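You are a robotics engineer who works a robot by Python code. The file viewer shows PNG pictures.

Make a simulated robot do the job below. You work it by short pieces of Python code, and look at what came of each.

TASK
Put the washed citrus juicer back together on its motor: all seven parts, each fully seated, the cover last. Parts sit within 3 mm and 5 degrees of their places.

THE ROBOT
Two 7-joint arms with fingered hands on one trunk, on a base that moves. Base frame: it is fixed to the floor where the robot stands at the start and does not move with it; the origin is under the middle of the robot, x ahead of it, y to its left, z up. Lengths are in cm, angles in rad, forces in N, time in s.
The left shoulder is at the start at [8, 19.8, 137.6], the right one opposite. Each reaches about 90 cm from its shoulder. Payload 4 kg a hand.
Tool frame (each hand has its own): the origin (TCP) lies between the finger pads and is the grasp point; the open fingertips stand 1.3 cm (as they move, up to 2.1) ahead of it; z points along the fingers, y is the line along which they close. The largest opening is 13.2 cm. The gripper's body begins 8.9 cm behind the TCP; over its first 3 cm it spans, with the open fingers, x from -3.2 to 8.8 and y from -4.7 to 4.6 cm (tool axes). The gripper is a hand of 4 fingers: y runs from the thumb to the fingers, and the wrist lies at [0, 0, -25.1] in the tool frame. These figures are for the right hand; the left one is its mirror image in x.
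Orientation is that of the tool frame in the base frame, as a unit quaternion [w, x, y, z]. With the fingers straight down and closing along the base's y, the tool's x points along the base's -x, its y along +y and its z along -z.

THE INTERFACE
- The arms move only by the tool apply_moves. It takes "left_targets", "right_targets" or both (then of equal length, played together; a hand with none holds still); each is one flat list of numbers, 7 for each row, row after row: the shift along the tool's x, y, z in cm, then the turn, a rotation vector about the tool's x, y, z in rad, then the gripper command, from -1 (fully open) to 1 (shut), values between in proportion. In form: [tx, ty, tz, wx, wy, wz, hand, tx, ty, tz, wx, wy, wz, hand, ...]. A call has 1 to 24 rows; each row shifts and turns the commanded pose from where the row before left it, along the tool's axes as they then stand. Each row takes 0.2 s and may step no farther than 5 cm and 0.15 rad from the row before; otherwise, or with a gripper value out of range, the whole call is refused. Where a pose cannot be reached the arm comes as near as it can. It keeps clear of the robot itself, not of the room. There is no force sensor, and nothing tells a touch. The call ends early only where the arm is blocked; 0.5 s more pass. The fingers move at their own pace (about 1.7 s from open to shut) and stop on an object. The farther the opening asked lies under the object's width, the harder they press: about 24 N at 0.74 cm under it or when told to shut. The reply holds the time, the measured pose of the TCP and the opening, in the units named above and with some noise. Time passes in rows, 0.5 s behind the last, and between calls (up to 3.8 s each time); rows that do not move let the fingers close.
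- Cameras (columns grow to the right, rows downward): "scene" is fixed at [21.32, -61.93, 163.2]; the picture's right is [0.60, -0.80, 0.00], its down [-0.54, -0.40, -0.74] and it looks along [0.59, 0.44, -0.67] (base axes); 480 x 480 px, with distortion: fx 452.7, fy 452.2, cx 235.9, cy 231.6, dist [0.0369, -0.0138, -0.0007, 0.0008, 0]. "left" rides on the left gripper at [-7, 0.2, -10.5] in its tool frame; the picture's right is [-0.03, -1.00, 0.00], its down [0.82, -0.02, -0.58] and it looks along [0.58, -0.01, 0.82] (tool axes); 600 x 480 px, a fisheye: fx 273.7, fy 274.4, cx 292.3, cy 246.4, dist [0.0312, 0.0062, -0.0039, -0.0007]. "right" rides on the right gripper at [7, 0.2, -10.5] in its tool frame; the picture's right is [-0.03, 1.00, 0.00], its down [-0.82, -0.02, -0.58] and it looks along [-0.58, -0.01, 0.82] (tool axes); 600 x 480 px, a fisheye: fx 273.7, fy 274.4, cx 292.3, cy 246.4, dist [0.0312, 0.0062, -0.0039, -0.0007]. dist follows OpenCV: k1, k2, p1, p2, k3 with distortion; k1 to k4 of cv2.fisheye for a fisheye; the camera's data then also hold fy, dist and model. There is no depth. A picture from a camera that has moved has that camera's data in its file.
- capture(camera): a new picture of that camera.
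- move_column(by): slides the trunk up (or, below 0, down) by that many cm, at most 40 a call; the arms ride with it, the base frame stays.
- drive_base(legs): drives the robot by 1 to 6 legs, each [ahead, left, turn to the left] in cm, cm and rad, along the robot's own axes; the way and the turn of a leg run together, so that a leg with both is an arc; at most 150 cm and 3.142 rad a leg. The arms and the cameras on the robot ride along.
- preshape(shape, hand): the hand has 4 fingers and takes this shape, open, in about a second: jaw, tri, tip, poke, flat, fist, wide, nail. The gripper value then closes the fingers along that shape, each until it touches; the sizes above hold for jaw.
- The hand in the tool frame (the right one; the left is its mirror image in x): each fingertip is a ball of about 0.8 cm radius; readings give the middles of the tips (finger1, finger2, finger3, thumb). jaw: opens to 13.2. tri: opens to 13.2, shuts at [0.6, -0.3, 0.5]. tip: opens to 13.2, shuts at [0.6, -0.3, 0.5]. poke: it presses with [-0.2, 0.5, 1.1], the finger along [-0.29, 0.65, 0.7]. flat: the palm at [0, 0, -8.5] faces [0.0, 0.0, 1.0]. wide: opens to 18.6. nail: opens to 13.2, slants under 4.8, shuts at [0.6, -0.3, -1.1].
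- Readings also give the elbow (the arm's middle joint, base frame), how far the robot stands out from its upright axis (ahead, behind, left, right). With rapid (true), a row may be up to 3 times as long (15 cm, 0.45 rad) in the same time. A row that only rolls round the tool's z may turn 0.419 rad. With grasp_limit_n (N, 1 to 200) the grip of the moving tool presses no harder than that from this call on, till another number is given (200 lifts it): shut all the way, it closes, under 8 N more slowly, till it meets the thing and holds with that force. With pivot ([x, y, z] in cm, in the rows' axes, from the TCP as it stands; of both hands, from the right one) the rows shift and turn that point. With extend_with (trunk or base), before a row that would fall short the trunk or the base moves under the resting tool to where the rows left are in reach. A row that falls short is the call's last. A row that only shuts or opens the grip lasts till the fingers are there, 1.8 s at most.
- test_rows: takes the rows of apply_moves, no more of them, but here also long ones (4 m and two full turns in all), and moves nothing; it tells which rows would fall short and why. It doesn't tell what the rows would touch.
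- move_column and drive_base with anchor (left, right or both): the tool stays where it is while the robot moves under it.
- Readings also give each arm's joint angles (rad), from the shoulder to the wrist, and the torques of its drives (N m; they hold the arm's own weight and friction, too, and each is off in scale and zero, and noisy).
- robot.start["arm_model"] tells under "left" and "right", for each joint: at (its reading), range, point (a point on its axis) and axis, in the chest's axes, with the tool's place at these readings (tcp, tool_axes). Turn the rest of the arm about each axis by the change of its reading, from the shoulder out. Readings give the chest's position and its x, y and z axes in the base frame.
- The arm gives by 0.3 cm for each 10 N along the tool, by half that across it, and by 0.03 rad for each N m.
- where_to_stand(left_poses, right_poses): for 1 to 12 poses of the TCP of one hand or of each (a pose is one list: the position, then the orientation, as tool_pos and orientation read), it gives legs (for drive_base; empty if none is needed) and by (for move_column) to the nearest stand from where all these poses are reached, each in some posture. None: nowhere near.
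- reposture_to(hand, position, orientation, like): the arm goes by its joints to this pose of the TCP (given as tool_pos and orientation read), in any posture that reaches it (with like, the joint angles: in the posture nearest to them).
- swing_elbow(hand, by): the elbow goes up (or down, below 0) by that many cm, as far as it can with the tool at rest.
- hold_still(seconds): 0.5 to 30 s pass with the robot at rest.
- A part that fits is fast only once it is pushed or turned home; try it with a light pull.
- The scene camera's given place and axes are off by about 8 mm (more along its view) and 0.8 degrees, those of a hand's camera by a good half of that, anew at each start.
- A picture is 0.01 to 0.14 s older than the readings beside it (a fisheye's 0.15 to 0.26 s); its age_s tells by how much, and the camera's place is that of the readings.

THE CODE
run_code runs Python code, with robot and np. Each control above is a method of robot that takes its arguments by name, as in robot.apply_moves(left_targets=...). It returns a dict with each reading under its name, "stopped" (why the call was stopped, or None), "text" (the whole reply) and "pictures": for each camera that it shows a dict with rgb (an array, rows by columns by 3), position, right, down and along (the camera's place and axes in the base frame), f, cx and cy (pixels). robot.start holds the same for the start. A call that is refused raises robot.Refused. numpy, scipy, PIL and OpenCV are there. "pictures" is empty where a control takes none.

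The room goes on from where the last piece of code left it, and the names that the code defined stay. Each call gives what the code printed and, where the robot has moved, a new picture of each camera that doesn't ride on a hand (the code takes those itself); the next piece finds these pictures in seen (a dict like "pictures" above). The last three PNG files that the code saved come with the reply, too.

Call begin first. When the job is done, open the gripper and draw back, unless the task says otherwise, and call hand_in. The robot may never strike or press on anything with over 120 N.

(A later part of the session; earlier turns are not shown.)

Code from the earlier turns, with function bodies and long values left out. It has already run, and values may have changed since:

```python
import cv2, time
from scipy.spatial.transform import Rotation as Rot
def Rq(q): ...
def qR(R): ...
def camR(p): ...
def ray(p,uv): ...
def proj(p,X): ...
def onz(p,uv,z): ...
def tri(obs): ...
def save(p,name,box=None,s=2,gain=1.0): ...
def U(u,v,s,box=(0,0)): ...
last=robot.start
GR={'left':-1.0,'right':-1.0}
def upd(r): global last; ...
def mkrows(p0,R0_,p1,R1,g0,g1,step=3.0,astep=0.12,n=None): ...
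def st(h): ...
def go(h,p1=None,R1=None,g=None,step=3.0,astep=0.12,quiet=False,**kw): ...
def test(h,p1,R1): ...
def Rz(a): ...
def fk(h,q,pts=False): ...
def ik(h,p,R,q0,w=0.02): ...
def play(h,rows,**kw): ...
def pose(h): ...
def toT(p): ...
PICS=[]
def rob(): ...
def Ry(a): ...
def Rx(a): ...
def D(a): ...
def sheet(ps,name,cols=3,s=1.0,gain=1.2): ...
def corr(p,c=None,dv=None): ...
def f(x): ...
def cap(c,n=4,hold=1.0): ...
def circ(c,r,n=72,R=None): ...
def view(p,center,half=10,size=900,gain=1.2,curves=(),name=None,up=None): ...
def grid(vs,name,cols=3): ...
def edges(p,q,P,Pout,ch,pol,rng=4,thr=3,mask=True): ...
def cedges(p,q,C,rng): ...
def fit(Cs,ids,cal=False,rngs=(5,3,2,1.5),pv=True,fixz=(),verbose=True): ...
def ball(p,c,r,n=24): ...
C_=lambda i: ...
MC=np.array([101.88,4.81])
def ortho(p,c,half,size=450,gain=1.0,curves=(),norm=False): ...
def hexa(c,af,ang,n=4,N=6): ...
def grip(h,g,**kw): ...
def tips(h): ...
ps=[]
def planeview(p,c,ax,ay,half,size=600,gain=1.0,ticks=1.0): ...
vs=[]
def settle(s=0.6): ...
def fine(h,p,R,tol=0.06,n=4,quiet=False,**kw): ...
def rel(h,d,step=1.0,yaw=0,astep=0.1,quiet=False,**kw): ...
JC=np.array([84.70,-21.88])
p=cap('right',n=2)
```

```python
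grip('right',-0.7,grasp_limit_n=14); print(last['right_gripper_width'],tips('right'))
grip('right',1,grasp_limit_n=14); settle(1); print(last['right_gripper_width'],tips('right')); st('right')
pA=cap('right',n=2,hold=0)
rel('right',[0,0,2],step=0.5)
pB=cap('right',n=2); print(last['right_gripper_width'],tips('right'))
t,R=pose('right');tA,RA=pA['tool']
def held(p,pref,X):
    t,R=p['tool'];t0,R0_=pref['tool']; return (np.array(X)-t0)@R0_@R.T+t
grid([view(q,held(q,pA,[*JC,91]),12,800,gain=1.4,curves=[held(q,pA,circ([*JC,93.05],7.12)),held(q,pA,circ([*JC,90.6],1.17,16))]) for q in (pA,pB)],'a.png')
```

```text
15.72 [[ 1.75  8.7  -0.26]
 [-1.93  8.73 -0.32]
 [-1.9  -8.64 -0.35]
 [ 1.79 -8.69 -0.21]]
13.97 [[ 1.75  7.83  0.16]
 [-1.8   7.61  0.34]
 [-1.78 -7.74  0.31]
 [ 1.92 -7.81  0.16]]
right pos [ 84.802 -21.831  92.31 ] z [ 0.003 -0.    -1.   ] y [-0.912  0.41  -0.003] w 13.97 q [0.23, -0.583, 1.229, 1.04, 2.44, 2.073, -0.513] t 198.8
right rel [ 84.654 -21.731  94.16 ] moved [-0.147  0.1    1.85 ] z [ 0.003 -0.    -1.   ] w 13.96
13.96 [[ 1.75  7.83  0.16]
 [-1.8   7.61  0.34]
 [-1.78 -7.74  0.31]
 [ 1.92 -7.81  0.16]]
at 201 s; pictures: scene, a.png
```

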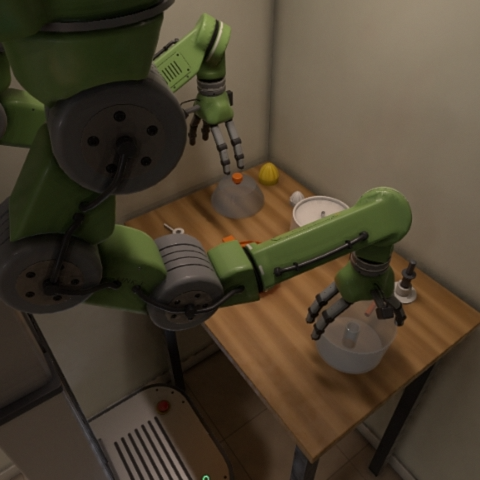

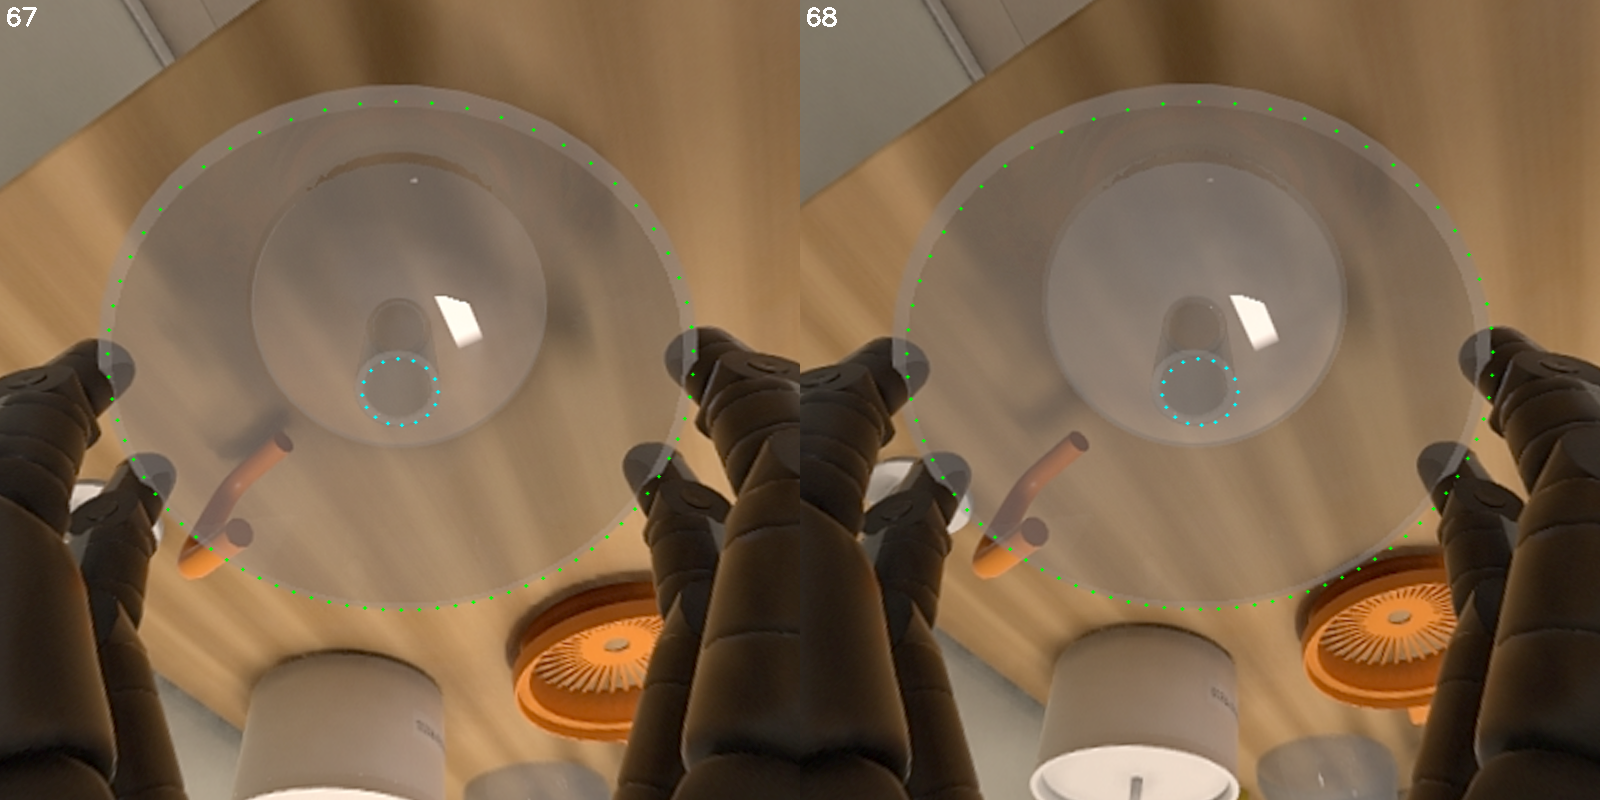

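```python
go('right',(*JC,104),D(1.15),step=1.5,quiet=True)
go('right',(90,-12,104.3),D(-0.25),step=2,astep=0.08,quiet=True)
go('right',(*MC,104),D(-0.25),step=2,quiet=True)
fine('right',(*MC,101.8),D(-0.25))
p=cap('right',n=3)
view(p,[*MC,97],11,1000,gain=1.4,curves=[circ([*MC,92.48],7.1),held(p,pA,circ([*JC,90.6],1.17,16)),held(p,pA,circ([*JC,85],6.3)),circ([*MC,93.2],0.3,8)],name='a.png');
pl=cap('left',n=2,hold=0); save(pl,'l.png',s=1.5,gain=1.3)
```

```text
right fine [101.889   4.811 101.64 ] err [ 0.009  0.001 -0.16 ] rot [0.    0.    0.001] w 13.85 it 3
at 217 s; pictures: scene, a.png, l.png
```

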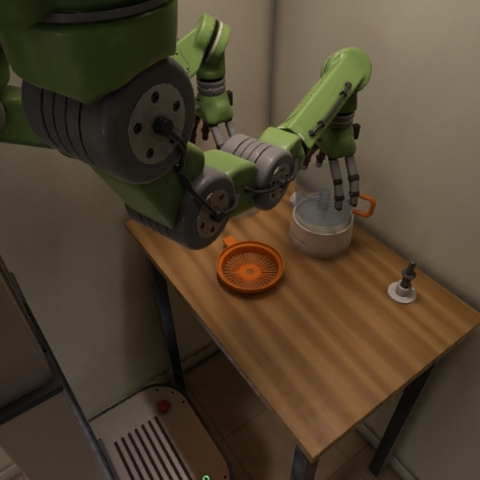

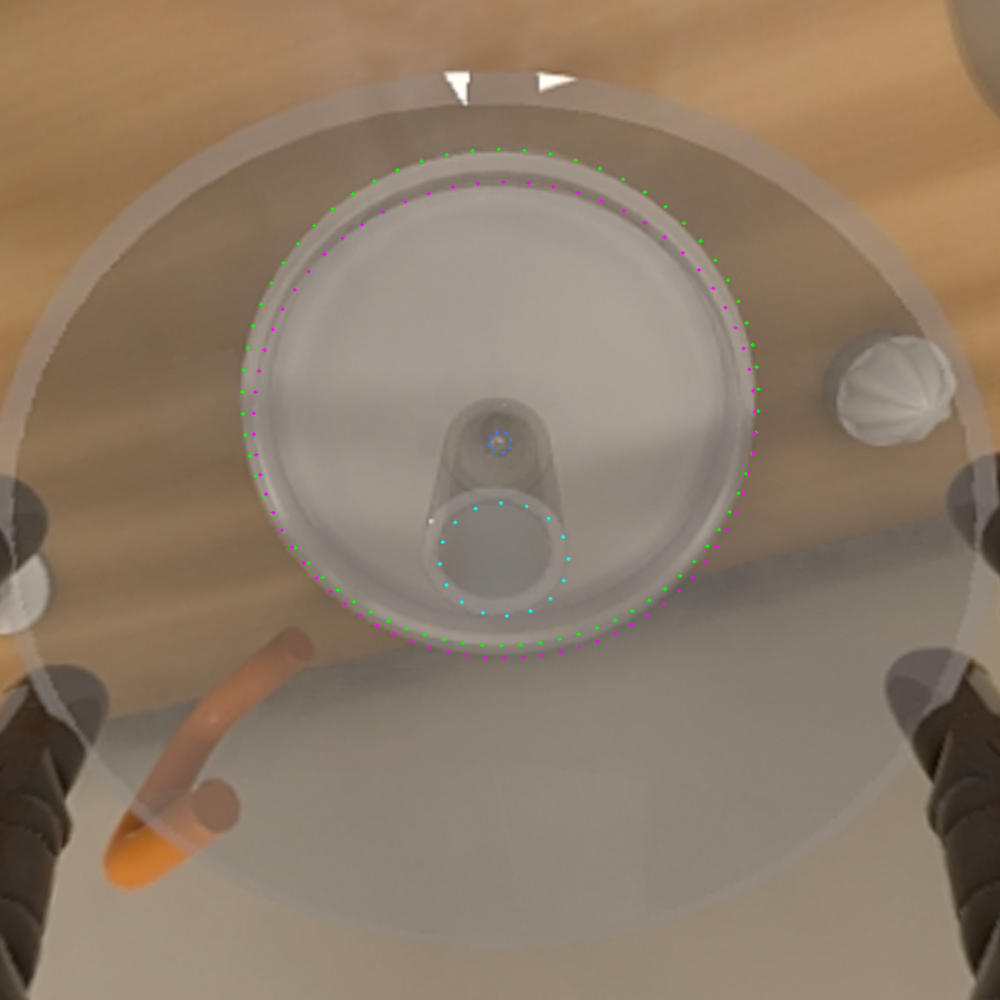

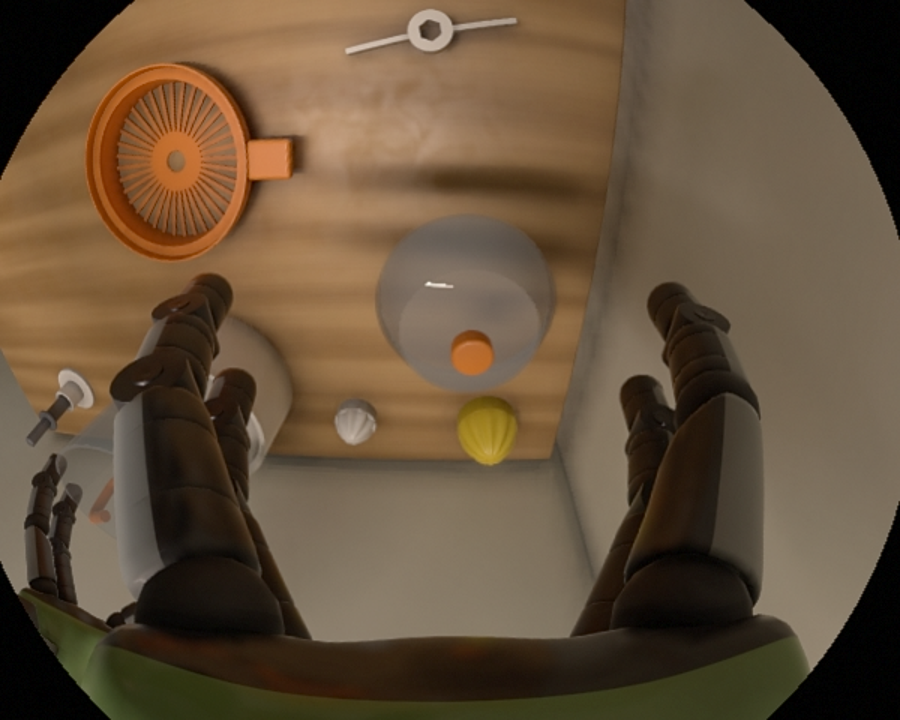

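```python
def jac(h):
    q=np.array(last[h+'_joint angles']);p0,R0_=fk(h,q);Jm=np.zeros((6,7))
    for i in range(7):
        d=q.copy();d[i]+=1e-4;p,R=fk(h,d);Jm[:3,i]=(p-p0)/1e-4/100;Jm[3:,i]=Rot.from_matrix(R@R0_.T).as_rotvec()/1e-4
    return Jm
def tq(h): return np.array(last[h+'_joint torques'])
def force(h,tq0):
    Jm=jac(h)[:3]; return -np.linalg.lstsq(Jm.T,tq(h)-tq0,rcond=None)[0]
def down(h,dz,n,tq0=None,fmax=6,yaw=0,**kw):
    if tq0 is None: tq0=tq(h)
    for i in range(n):
        rel(h,[0,0,-dz],yaw=yaw,quiet=True,**kw);settle(0.5);F=force(h,tq0);t,R=pose(h)
        print(t,'F',F.round(1),'w',last[h+'_gripper_width'],'tilt',R[:2,2])
        if F[2]>fmax: break
rel('right',[0.08,0.05,-1.6],step=0.4); settle()
down('right',0.2,8)
p=cap('right',n=3)
view(p,[*MC,96],11,1000,gain=1.4,curves=[circ([*MC,92.48],7.1),held(p,pA,circ([*JC,90.6],1.17,16)),circ([*MC,93.2],0.3,8)],name='a.png');
```

```text
right rel [101.8     4.794 100.24 ] moved [-0.089 -0.018 -1.4  ] z [ 0.  0. -1.] w 13.85
[101.951   4.747 100.02 ] F [-0.5 -0.7  0.6] w 13.86 tilt [0. 0.]
[101.929   4.751  99.71 ] F [-0.7 -0.1  1.1] w 13.86 tilt [0. 0.]
[101.926   4.697  99.67 ] F [ 1.3 -0.8  3.1] w 13.86 tilt [0.002 0.   ]
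[101.986   4.769  99.75 ] F [ 2.  -1.8  5. ] w 13.87 tilt [0.002 0.   ]
[101.942   4.713  99.15 ] F [ 3.  -1.4  3.2] w 13.88 tilt [ 0.002 -0.002]
[101.995   4.709  99.09 ] F [ 3.3 -1.   5.3] w 13.88 tilt [ 0.002 -0.004]
[102.107   4.787  99.07 ] F [ 1.2 -2.1  8.7] w 13.83 tilt [ 0.002 -0.004]
at 228 s; pictures: scene, a.png
```

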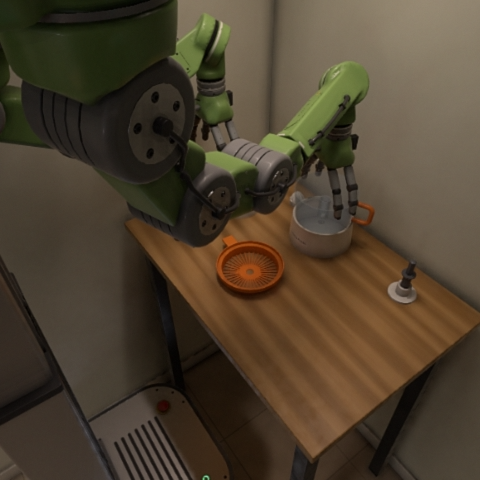

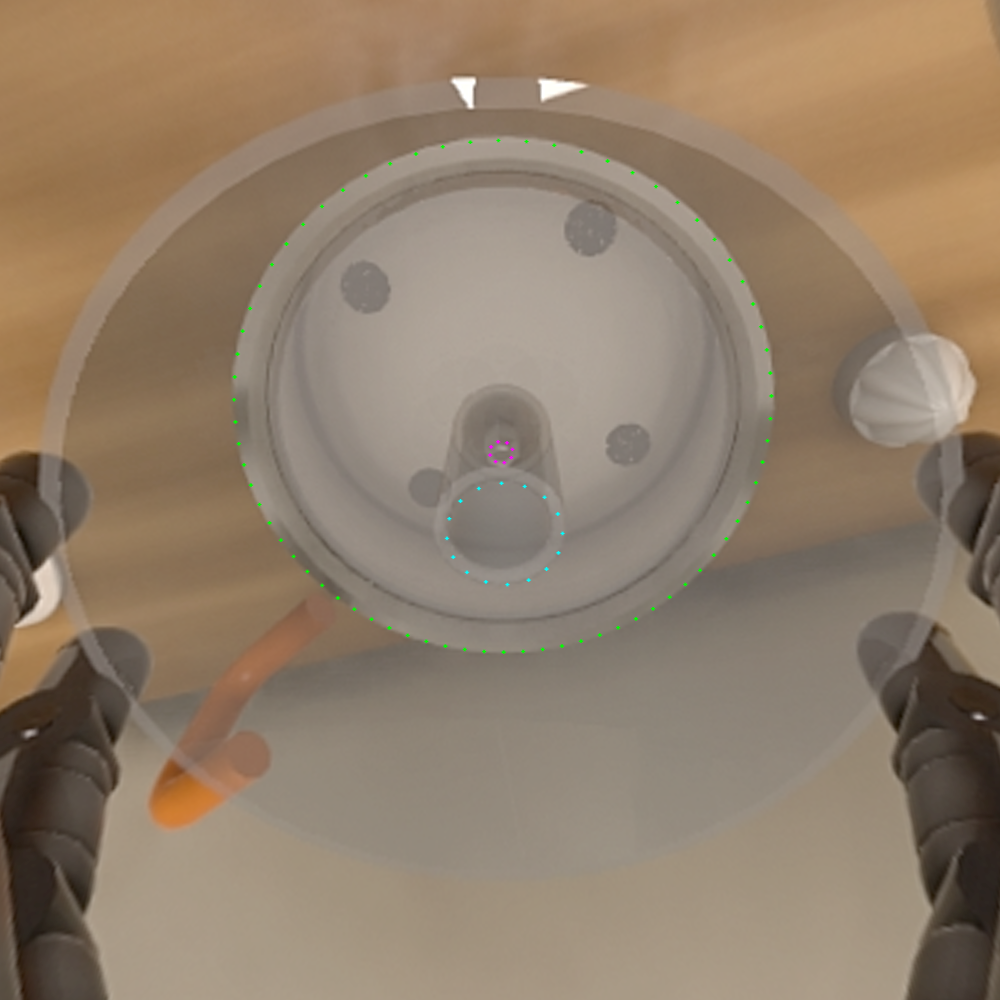

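```python
rel('right',[0,0,0.1],quiet=True)
grip('right',-0.75); grip('right',-0.9)
rel('right',[0,0,5],step=1)
ps=[cap('right',n=3)]
upd(robot.preshape(shape='jaw',hand='right')); GR['right']=-1
go('right',(92,0,106),Ry(-0.25)@D(0.2),quiet=True); ps.append(cap('right',n=3))
go('right',(98,-8,105),Rx(0.25)@D(1.3),quiet=True); ps.append(cap('right',n=3))
Cj2={'jrim':dict(x=np.array([*MC,99.8,7.12]),ch='B',pol='ridge',thr=2.0),
'jtube':dict(x=np.array([*MC,97.35,1.17]),ch='B',pol='ridge',thr=2.0,n=24,maxr=3),
'motor':dict(x=np.array([*MC,92.48,7.1]),ch='B',pol=1,thr=5,maxr=2)}
fit(Cj2,[p['id'] for p in ps],rngs=(4,3,2.5))
grid([view(p,[*MC,96],11,600,gain=1.3,up=(0,0,1),curves=[circ(c['x'][:3],c['x'][3],36) for c in Cj2.values()]) for p in ps],'a.png')
```

```text
right rel [101.91    4.713 103.84 ] moved [ 0.084 -0.099  4.96 ] z [ 0.002  0.    -1.   ] w 17.64
jrim [101.946   4.828  99.685   7.149] n 178 mad 0.27
jtube [101.886   4.837  97.225   1.144] n 66 mad 0.28
motor [101.945   4.819  92.423   7.131] n 197 mad 0.12
at 240 s; pictures: scene, a.png
```

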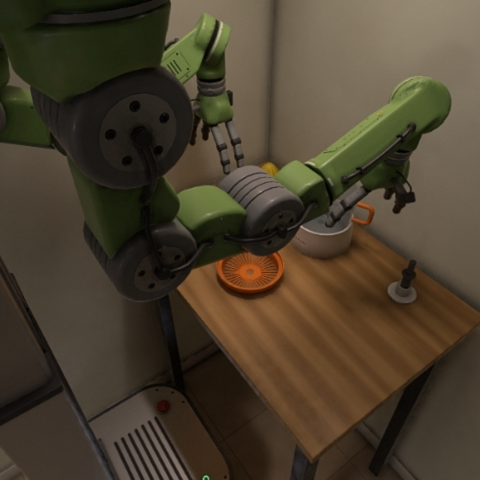

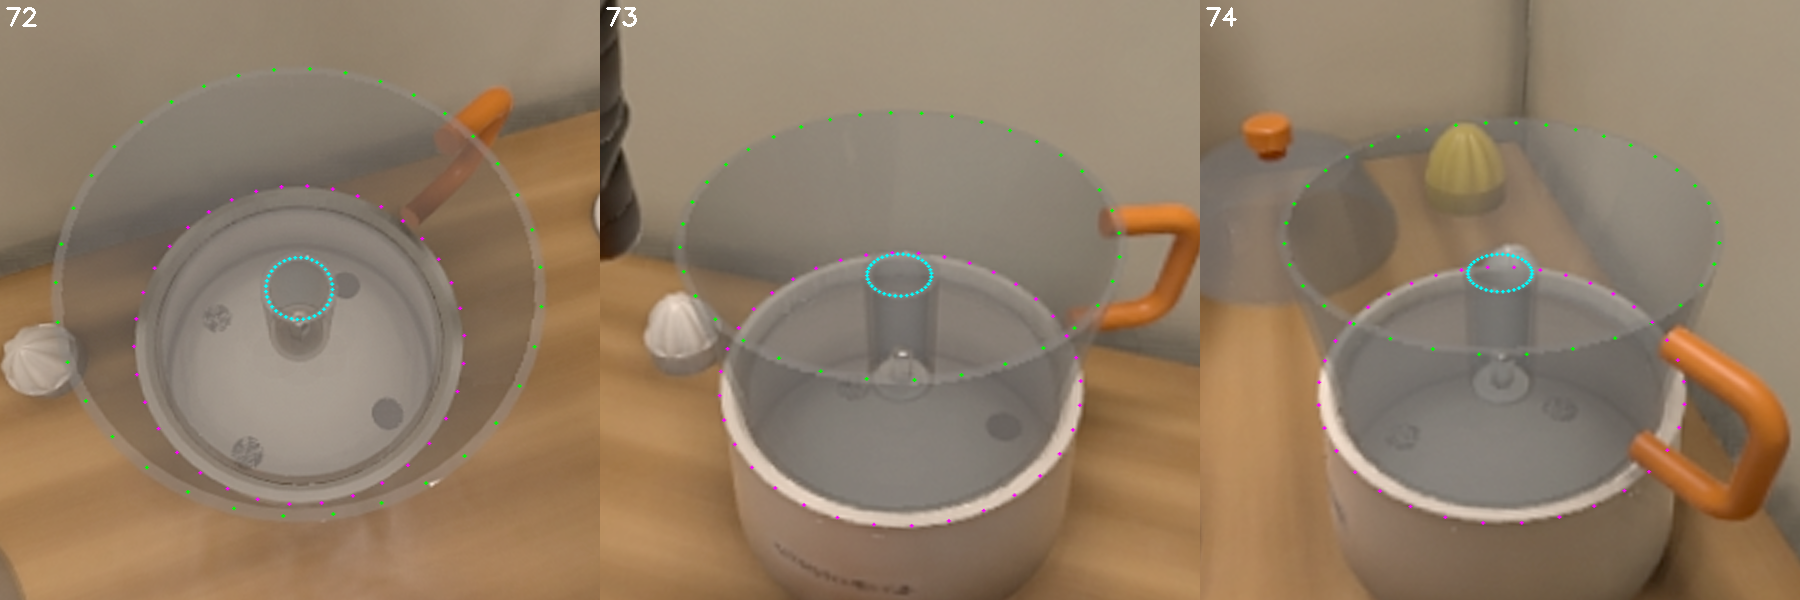

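```python
MC=np.array([101.9,4.81]); SP=np.array([104.42,-18.70])
aS=np.radians(15)
def tcp_for(pt,R,off=(1.8,0,0)): return np.array(pt,float)-R@np.array(off,float)
go('right',(100,-14,106),D(0.6),quiet=True)
go('right',tcp_for([*SP,100],D(aS)),D(aS),g=0.3,quiet=True)
fine('right',tcp_for([*SP,98],D(aS)),D(aS),tol=0.15)
go('right',tcp_for([*SP,94.1],D(aS)),D(aS),step=0.8,quiet=True)
fine('right',tcp_for([*SP,94.1],D(aS)),D(aS),tol=0.08)
p=cap('right',n=3);t,R=p['tool'];print(tips('right'))
grid([view(p,[*SP,93],4.5,800,gain=1.8,curves=[hexa([*SP,94.8],1.2,aS),circ([*SP,91.4],1.45,24)]+[ball(p,t+R@x,0.8) for x in tips('right')]),
 ortho(p,[*SP,94.2],3.5,800,gain=1.8,curves=[hexa([*SP,94.8],1.2,aS)])],'a.png')
```

```text
right fine [106.191 -18.224  98.07 ] err [0.033 0.01  0.07 ] rot [ 0.001 -0.002  0.004] w 4.69 it 3
right fine [106.089 -18.267  94.11 ] err [-0.069 -0.033  0.01 ] rot [ 0.005  0.006 -0.002] w 4.69 it 3
[[ 1.75  3.05  0.51]
 [-1.8   3.01  0.5 ]
 [-1.79 -3.12  0.52]
 [ 1.94 -3.21  0.49]]
at 257 s; pictures: scene, a.png
```

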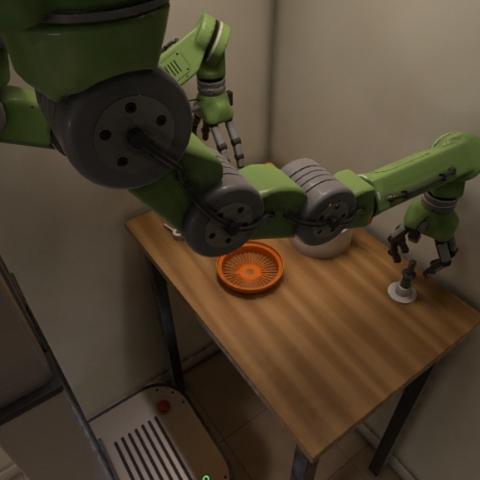

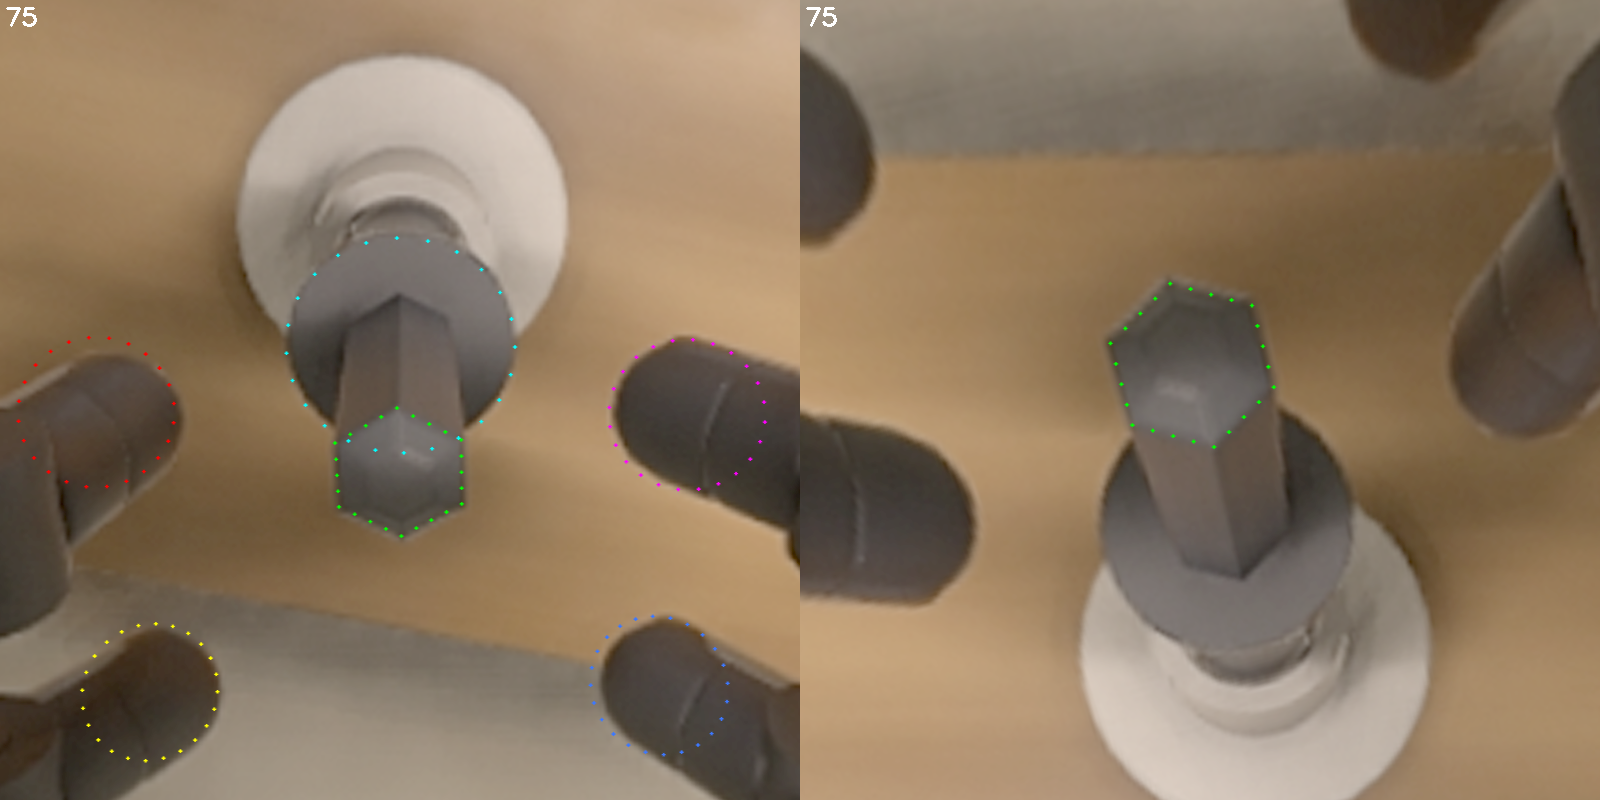

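```python
rel('right',R@np.array([-0.06,0,0]),quiet=True)
grip('right',0.55); grip('right',1,grasp_limit_n=5); settle(2); print(last['right_gripper_width'],tips('right'))
grip('right',1,grasp_limit_n=14); settle(1); print(last['right_gripper_width'],tips('right'))
pA=p=cap('right',n=3);t,R=p['tool'];st('right')
grid([view(p,[*SP,93],4.5,800,gain=1.8,curves=[hexa([*SP,94.8],1.2,aS),circ([*SP,91.4],1.45,24),circ([104.39,-18.68,85.38],2.97)]),
 ortho(p,[*SP,94.2],3.5,800,gain=1.8,curves=[hexa([*SP,94.8],1.2,aS)])],'a.png')
```

```text
0.3 [[ 1.83  1.3   0.52]
 [-1.75  0.53  0.49]
 [-1.75 -0.7   0.46]
 [ 1.82 -1.11  0.51]]
0.35 [[ 1.83  1.3   0.52]
 [-1.84  0.45  0.45]
 [-1.78 -0.63  0.35]
 [ 1.9  -0.92  0.51]]
right pos [106.15  -18.227  94.11 ] z [-0.003  0.003 -1.   ] y [-0.257  0.966  0.004] w 0.35 q [0.079, 0.552, 0.408, 0.63, 2.513, 1.939, 0.602] t 264.6
at 265 s; pictures: scene, a.png
```

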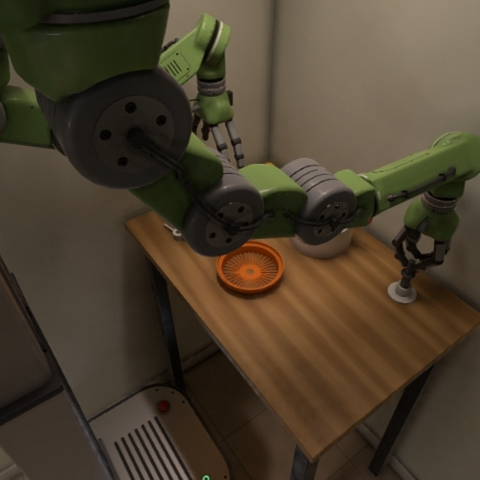

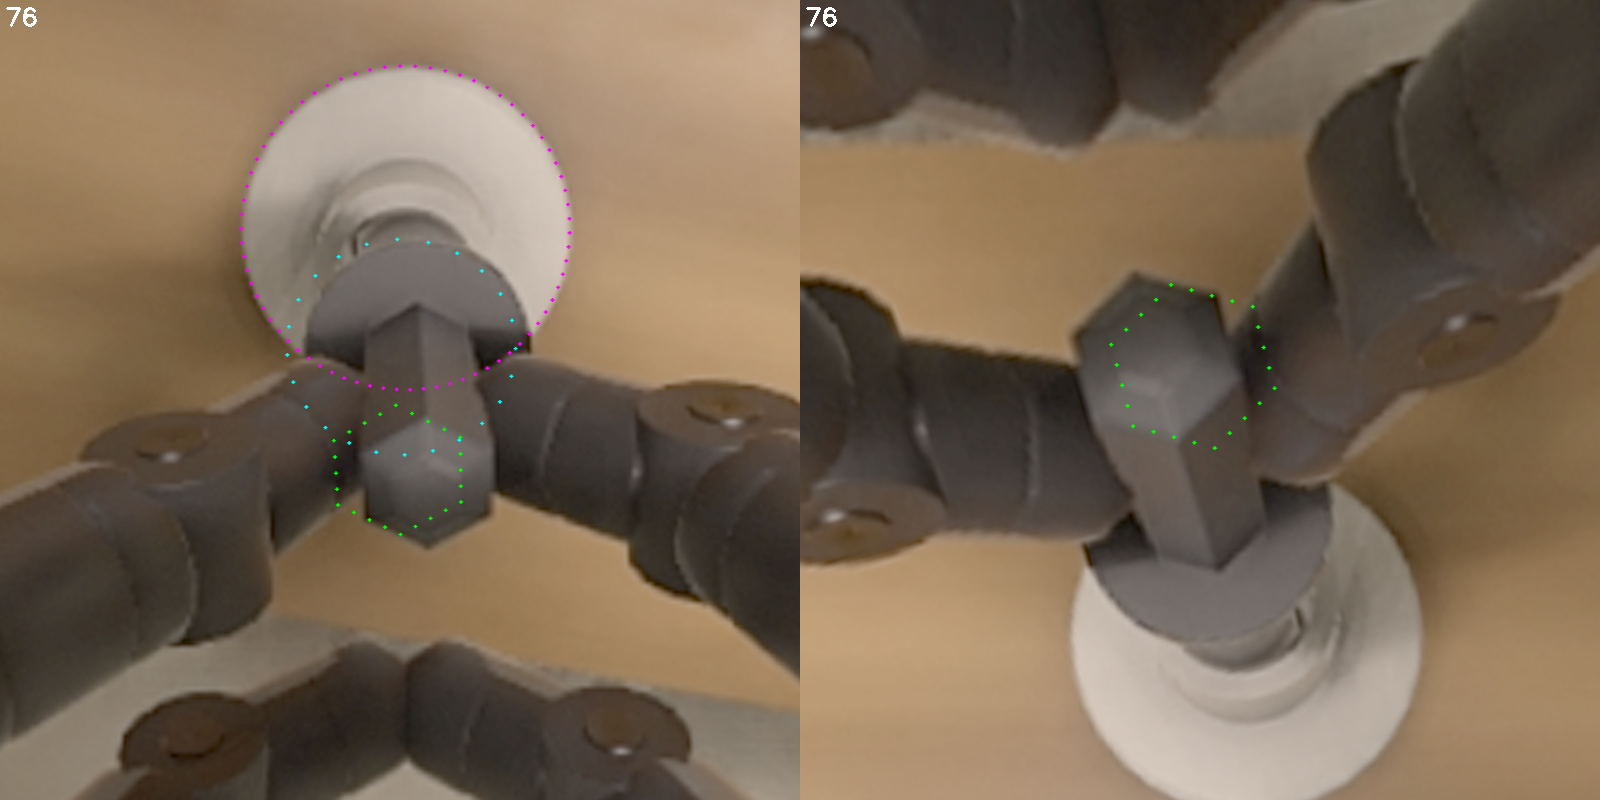

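```python
rel('right',R@np.array([0.05,-0.25,0]),quiet=True); settle()
pA=cap('right',n=2)
rel('right',[0,0,1.0],step=0.3); p1=cap('right',n=2)
rel('right',[0,0,3.0],step=0.5); p2=cap('right',n=2)
grid([view(q,held(q,pA,[*SP,93]),4.5,600,gain=1.8,curves=[held(q,pA,hexa([*SP,94.8],1.2,aS)),held(q,pA,circ([*SP,91.4],1.45,24)),circ([104.39,-18.68,85.38],2.97),held(q,pA,circ([*SP,85.4],0.9,16))]) for q in (pA,p1,p2)],'a.png')
```

```text
right rel [106.328 -18.453  95.05 ] moved [ 0.082 -0.026  1.08 ] z [-0.001  0.002 -1.   ] w 0.34
right rel [106.299 -18.494  98.02 ] moved [ 0.003 -0.041  3.01 ] z [-0.001  0.004 -1.   ] w 0.34
at 271 s; pictures: scene, a.png
```

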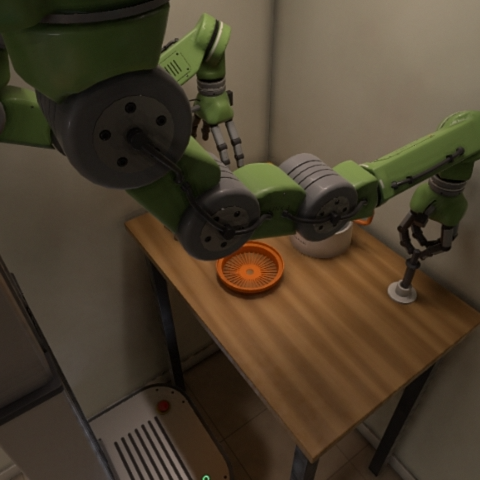

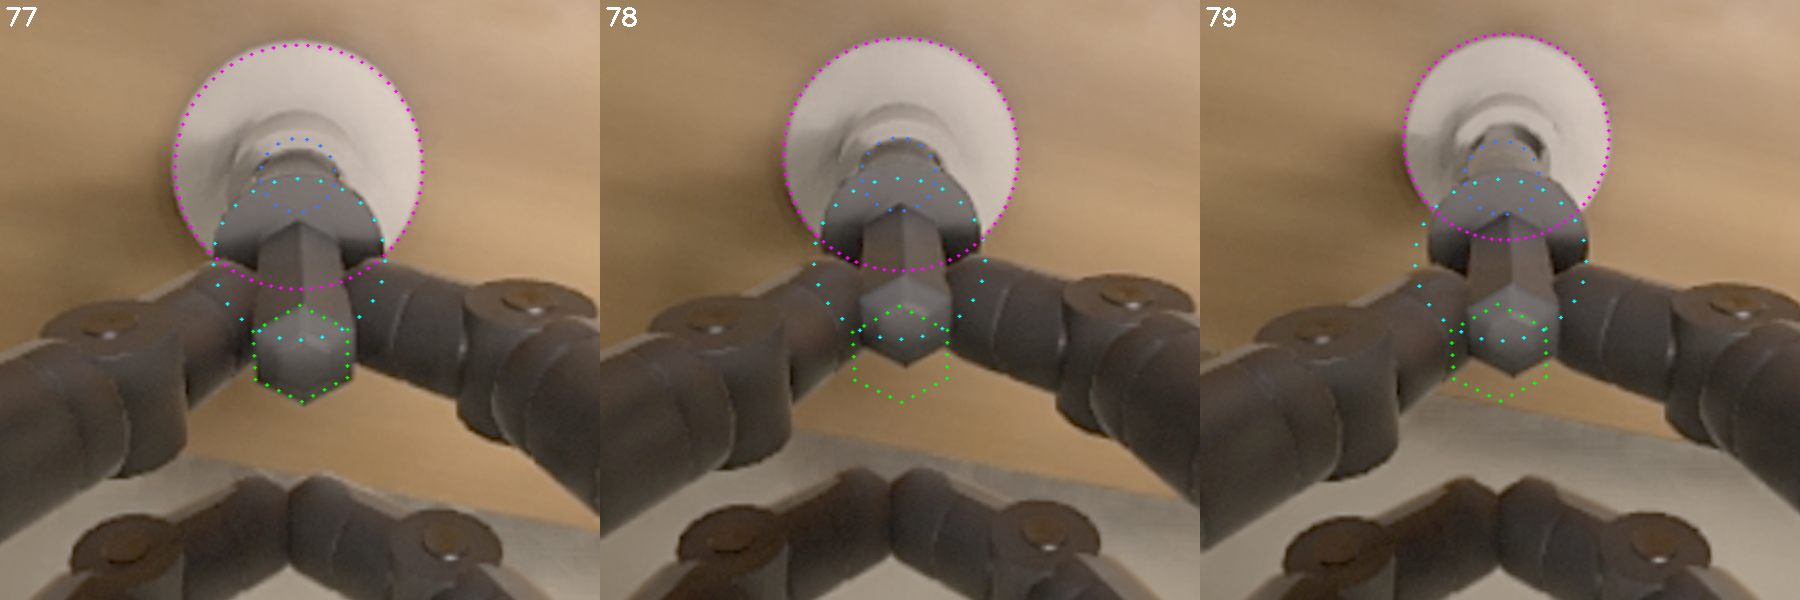

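```python
print(tips('right'))
def lookR(cam_from_to,roll=0):
    pass
go('left',(88,16,108),D(2.4),quiet=True)
go('left',(90,0,107),Rz(2.2-np.pi)@Ry(-0.35)@D(np.pi),quiet=True); st('left')
pl=cap('left',n=4)
p3=cap('right',n=2,hold=0); print(tips('right'))
t,R=pose('right');X=t+R@[1.8,0.2,3]
grid([view(pl,X,7,900,gain=1.6,up=(0,0,1)),view(p3,held(p3,pA,[*SP,93]),4.5,900,gain=1.8,curves=[held(p3,pA,hexa([*SP,94.8],1.2,aS)),held(p3,pA,circ([*SP,91.4],1.45,24))])],'a.png')
```

```text
[[ 1.83  1.3   0.52]
 [-1.84  0.45  0.45]
 [-1.78 -0.63  0.35]
 [ 1.9  -0.92  0.51]]
left pos [ 89.843  -0.066 107.07 ] z [ 0.202 -0.275 -0.94 ] y [-0.809 -0.588 -0.002] w 13.19 q [-0.513, -0.272, 1.094, 1.29, 2.482, 2.239, 0.396] t 274.9
[[ 1.83  1.3   0.52]
 [-1.84  0.45  0.45]
 [-1.78 -0.63  0.35]
 [ 1.9  -0.92  0.51]]
at 276 s; pictures: scene, a.png
```

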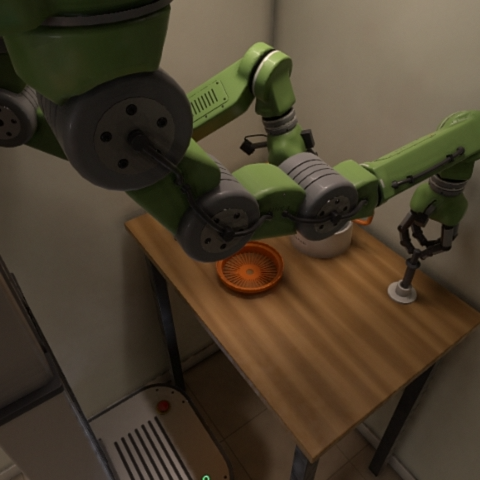

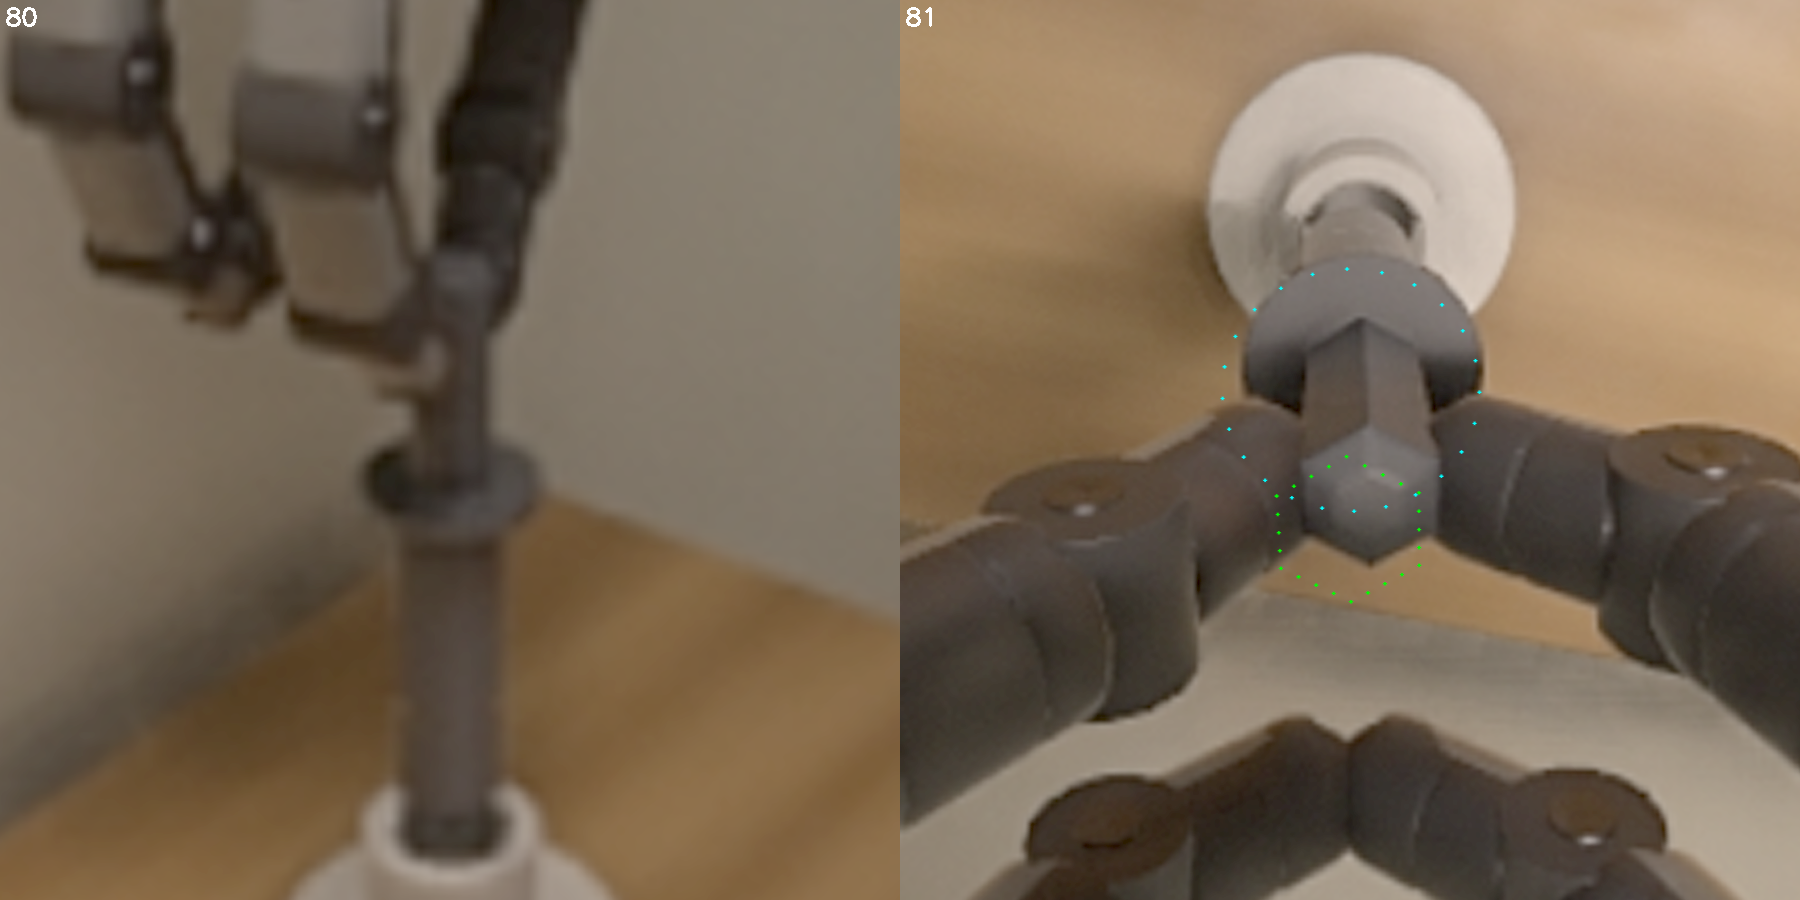

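```python
rel('right',[0,0,4],step=0.7)
aM=np.radians(1)
go('right',tcp_for([103,-14,111.5],D(aM)),D(aM),step=1.2,astep=0.05); 
pl=cap('left',n=4); p3=cap('right',n=2,hold=0)
t,R=pose('right');X=t+R@[1.8,0.2,4.5]
ax=np.array([t+R@[1.8,0.2,z] for z in np.arange(0,10.1,1)])
grid([view(pl,X,7,900,gain=1.6,up=(0,0,1),curves=[ax]),view(p3,held(p3,pA,[*SP,91]),4.5,900,gain=1.8,curves=[ax])],'a.png')
save(pl,'l.png',s=1.5,gain=1.4)
```

```text
right rel [106.275 -18.386 102.01 ] moved [-0.062  0.127  3.96 ] z [-0.001  0.004 -1.   ] w 0.34
right at [104.75  -13.856 111.65 ] err [-0.05   0.113  0.15 ] rot err [-0.006 -0.003  0.001] w 0.34
at 281 s; pictures: scene, a.png, l.png
```

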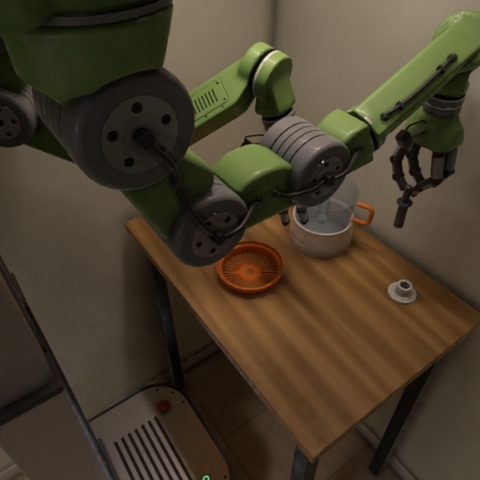

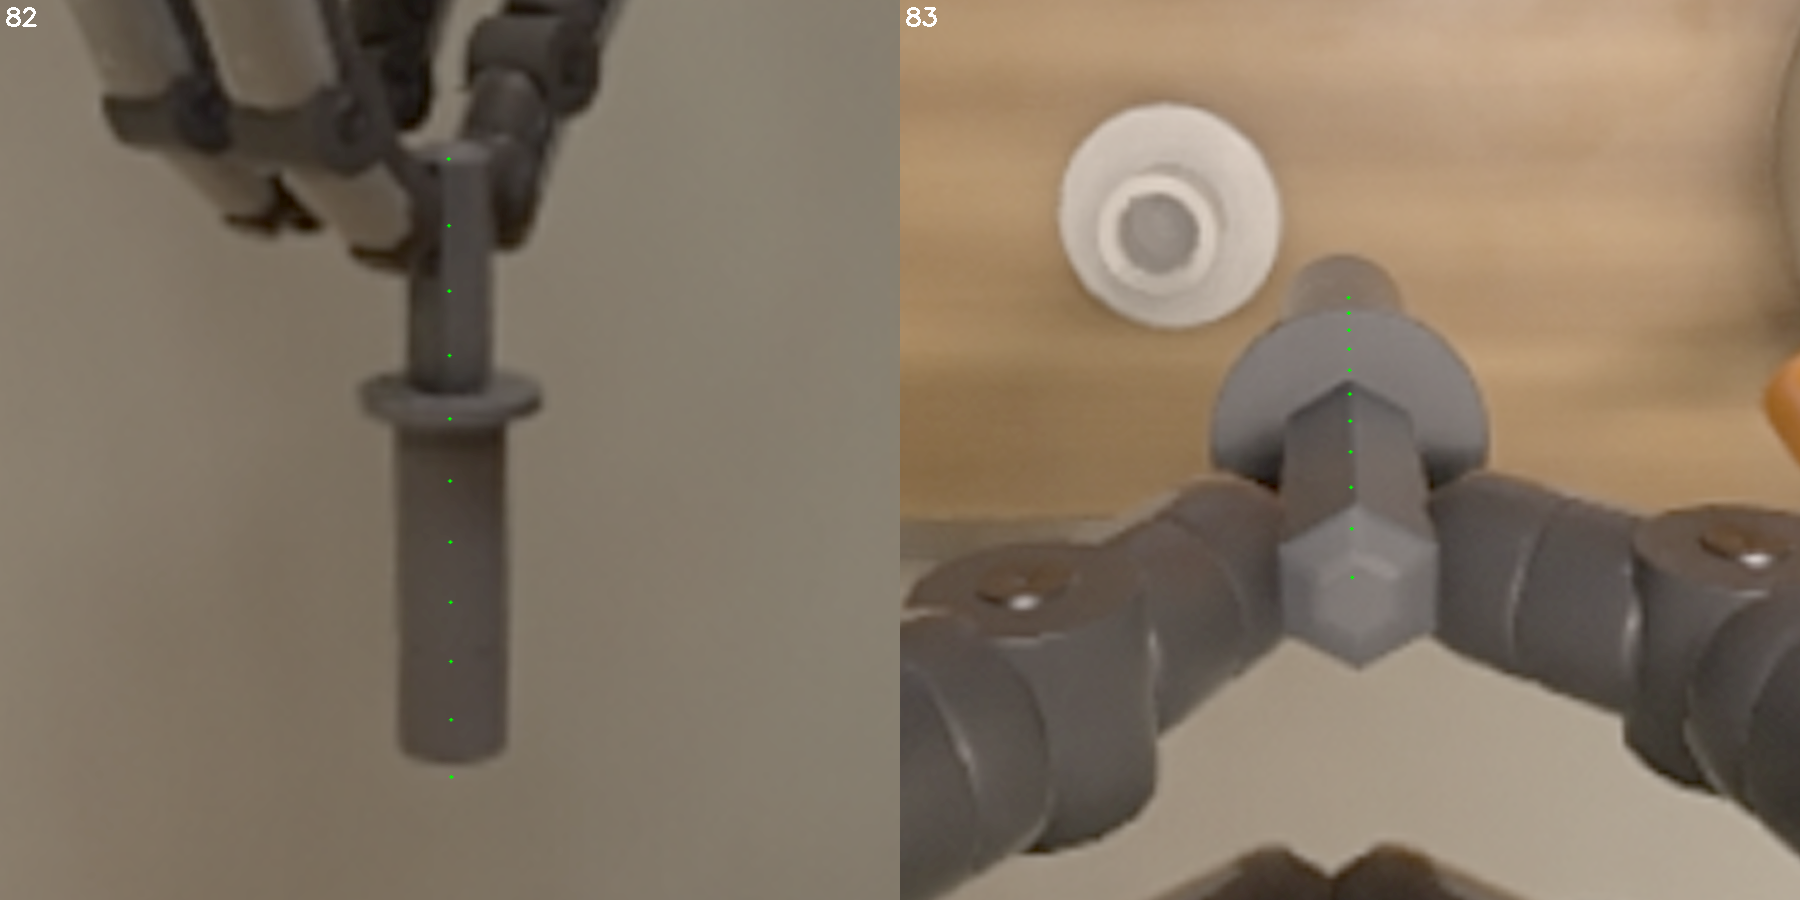

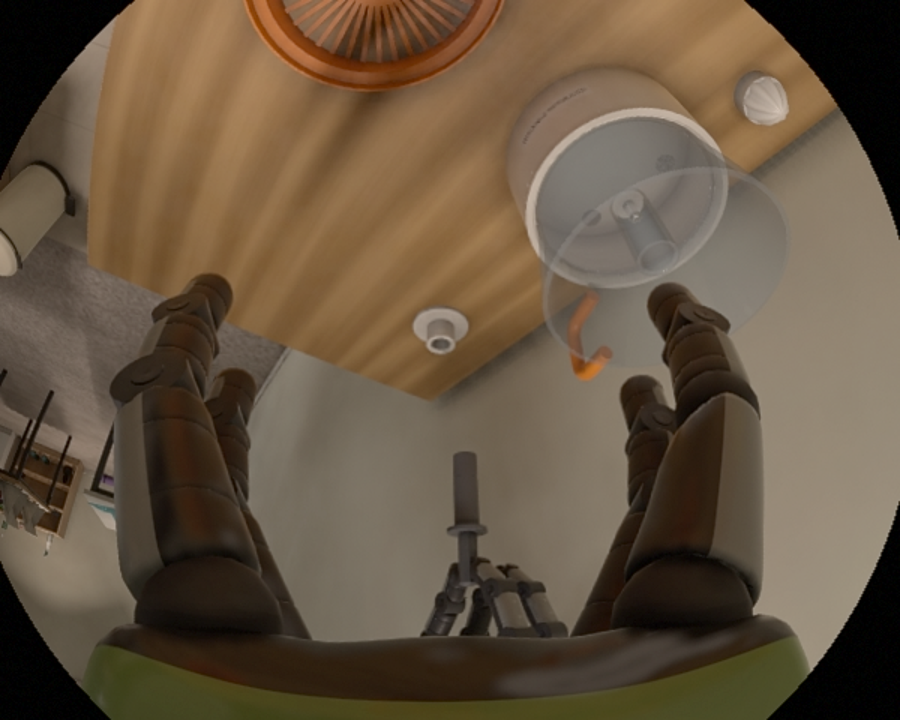

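```python
def Lobs(yaw,tilt): return Rz(yaw-np.pi)@Ry(-tilt)@D(np.pi)
go('left',(88,14,107),Lobs(2.0,0.3),quiet=True)
go('left',(99,21,103),Lobs(1.75,0.3)); st('left')
OFF=(1.8,0.2,0)
go('right',tcp_for([*MC,111.5],D(aM),OFF),D(aM),step=1.5,quiet=True)
go('right',tcp_for([*MC,107.6],D(aM),OFF),D(aM),step=1,quiet=True)
fine('right',tcp_for([*MC,107.6],D(aM),OFF),D(aM),tol=0.08)
def both(X,half=6,curves=(),n=3,name='a.png',gain=1.5,size=900):
    pl=cap('left',n=n); pr=cap('right',n=n,hold=0)
    grid([view(q,X,half,size,gain=gain,up=(0,0,1),curves=curves) for q in (pl,pr)],name); return pl,pr
axM=np.array([[*MC,z] for z in np.arange(91.7,108,1)])
pl,pr=both([*MC,98],6,[axM,circ([*MC,97.28],1.15,16)])
```

```text
left at [ 99.222  20.842 102.79 ] err [ 0.222 -0.158 -0.21 ] rot err [0.004 0.001 0.   ] w 13.19
left pos [ 99.222  20.842 102.79 ] z [ 0.052 -0.287 -0.956] y [-0.984 -0.179  0.001] w 13.19 q [0.054, -0.01, 1.061, 0.833, 2.601, 2.309, -0.635] t 284.2
right fine [103.708   4.638 107.58 ] err [ 0.005 -0.003 -0.02 ] rot [ 0.006 -0.001 -0.005] w 0.34 it 3
at 295 s; pictures: scene, a.png
```

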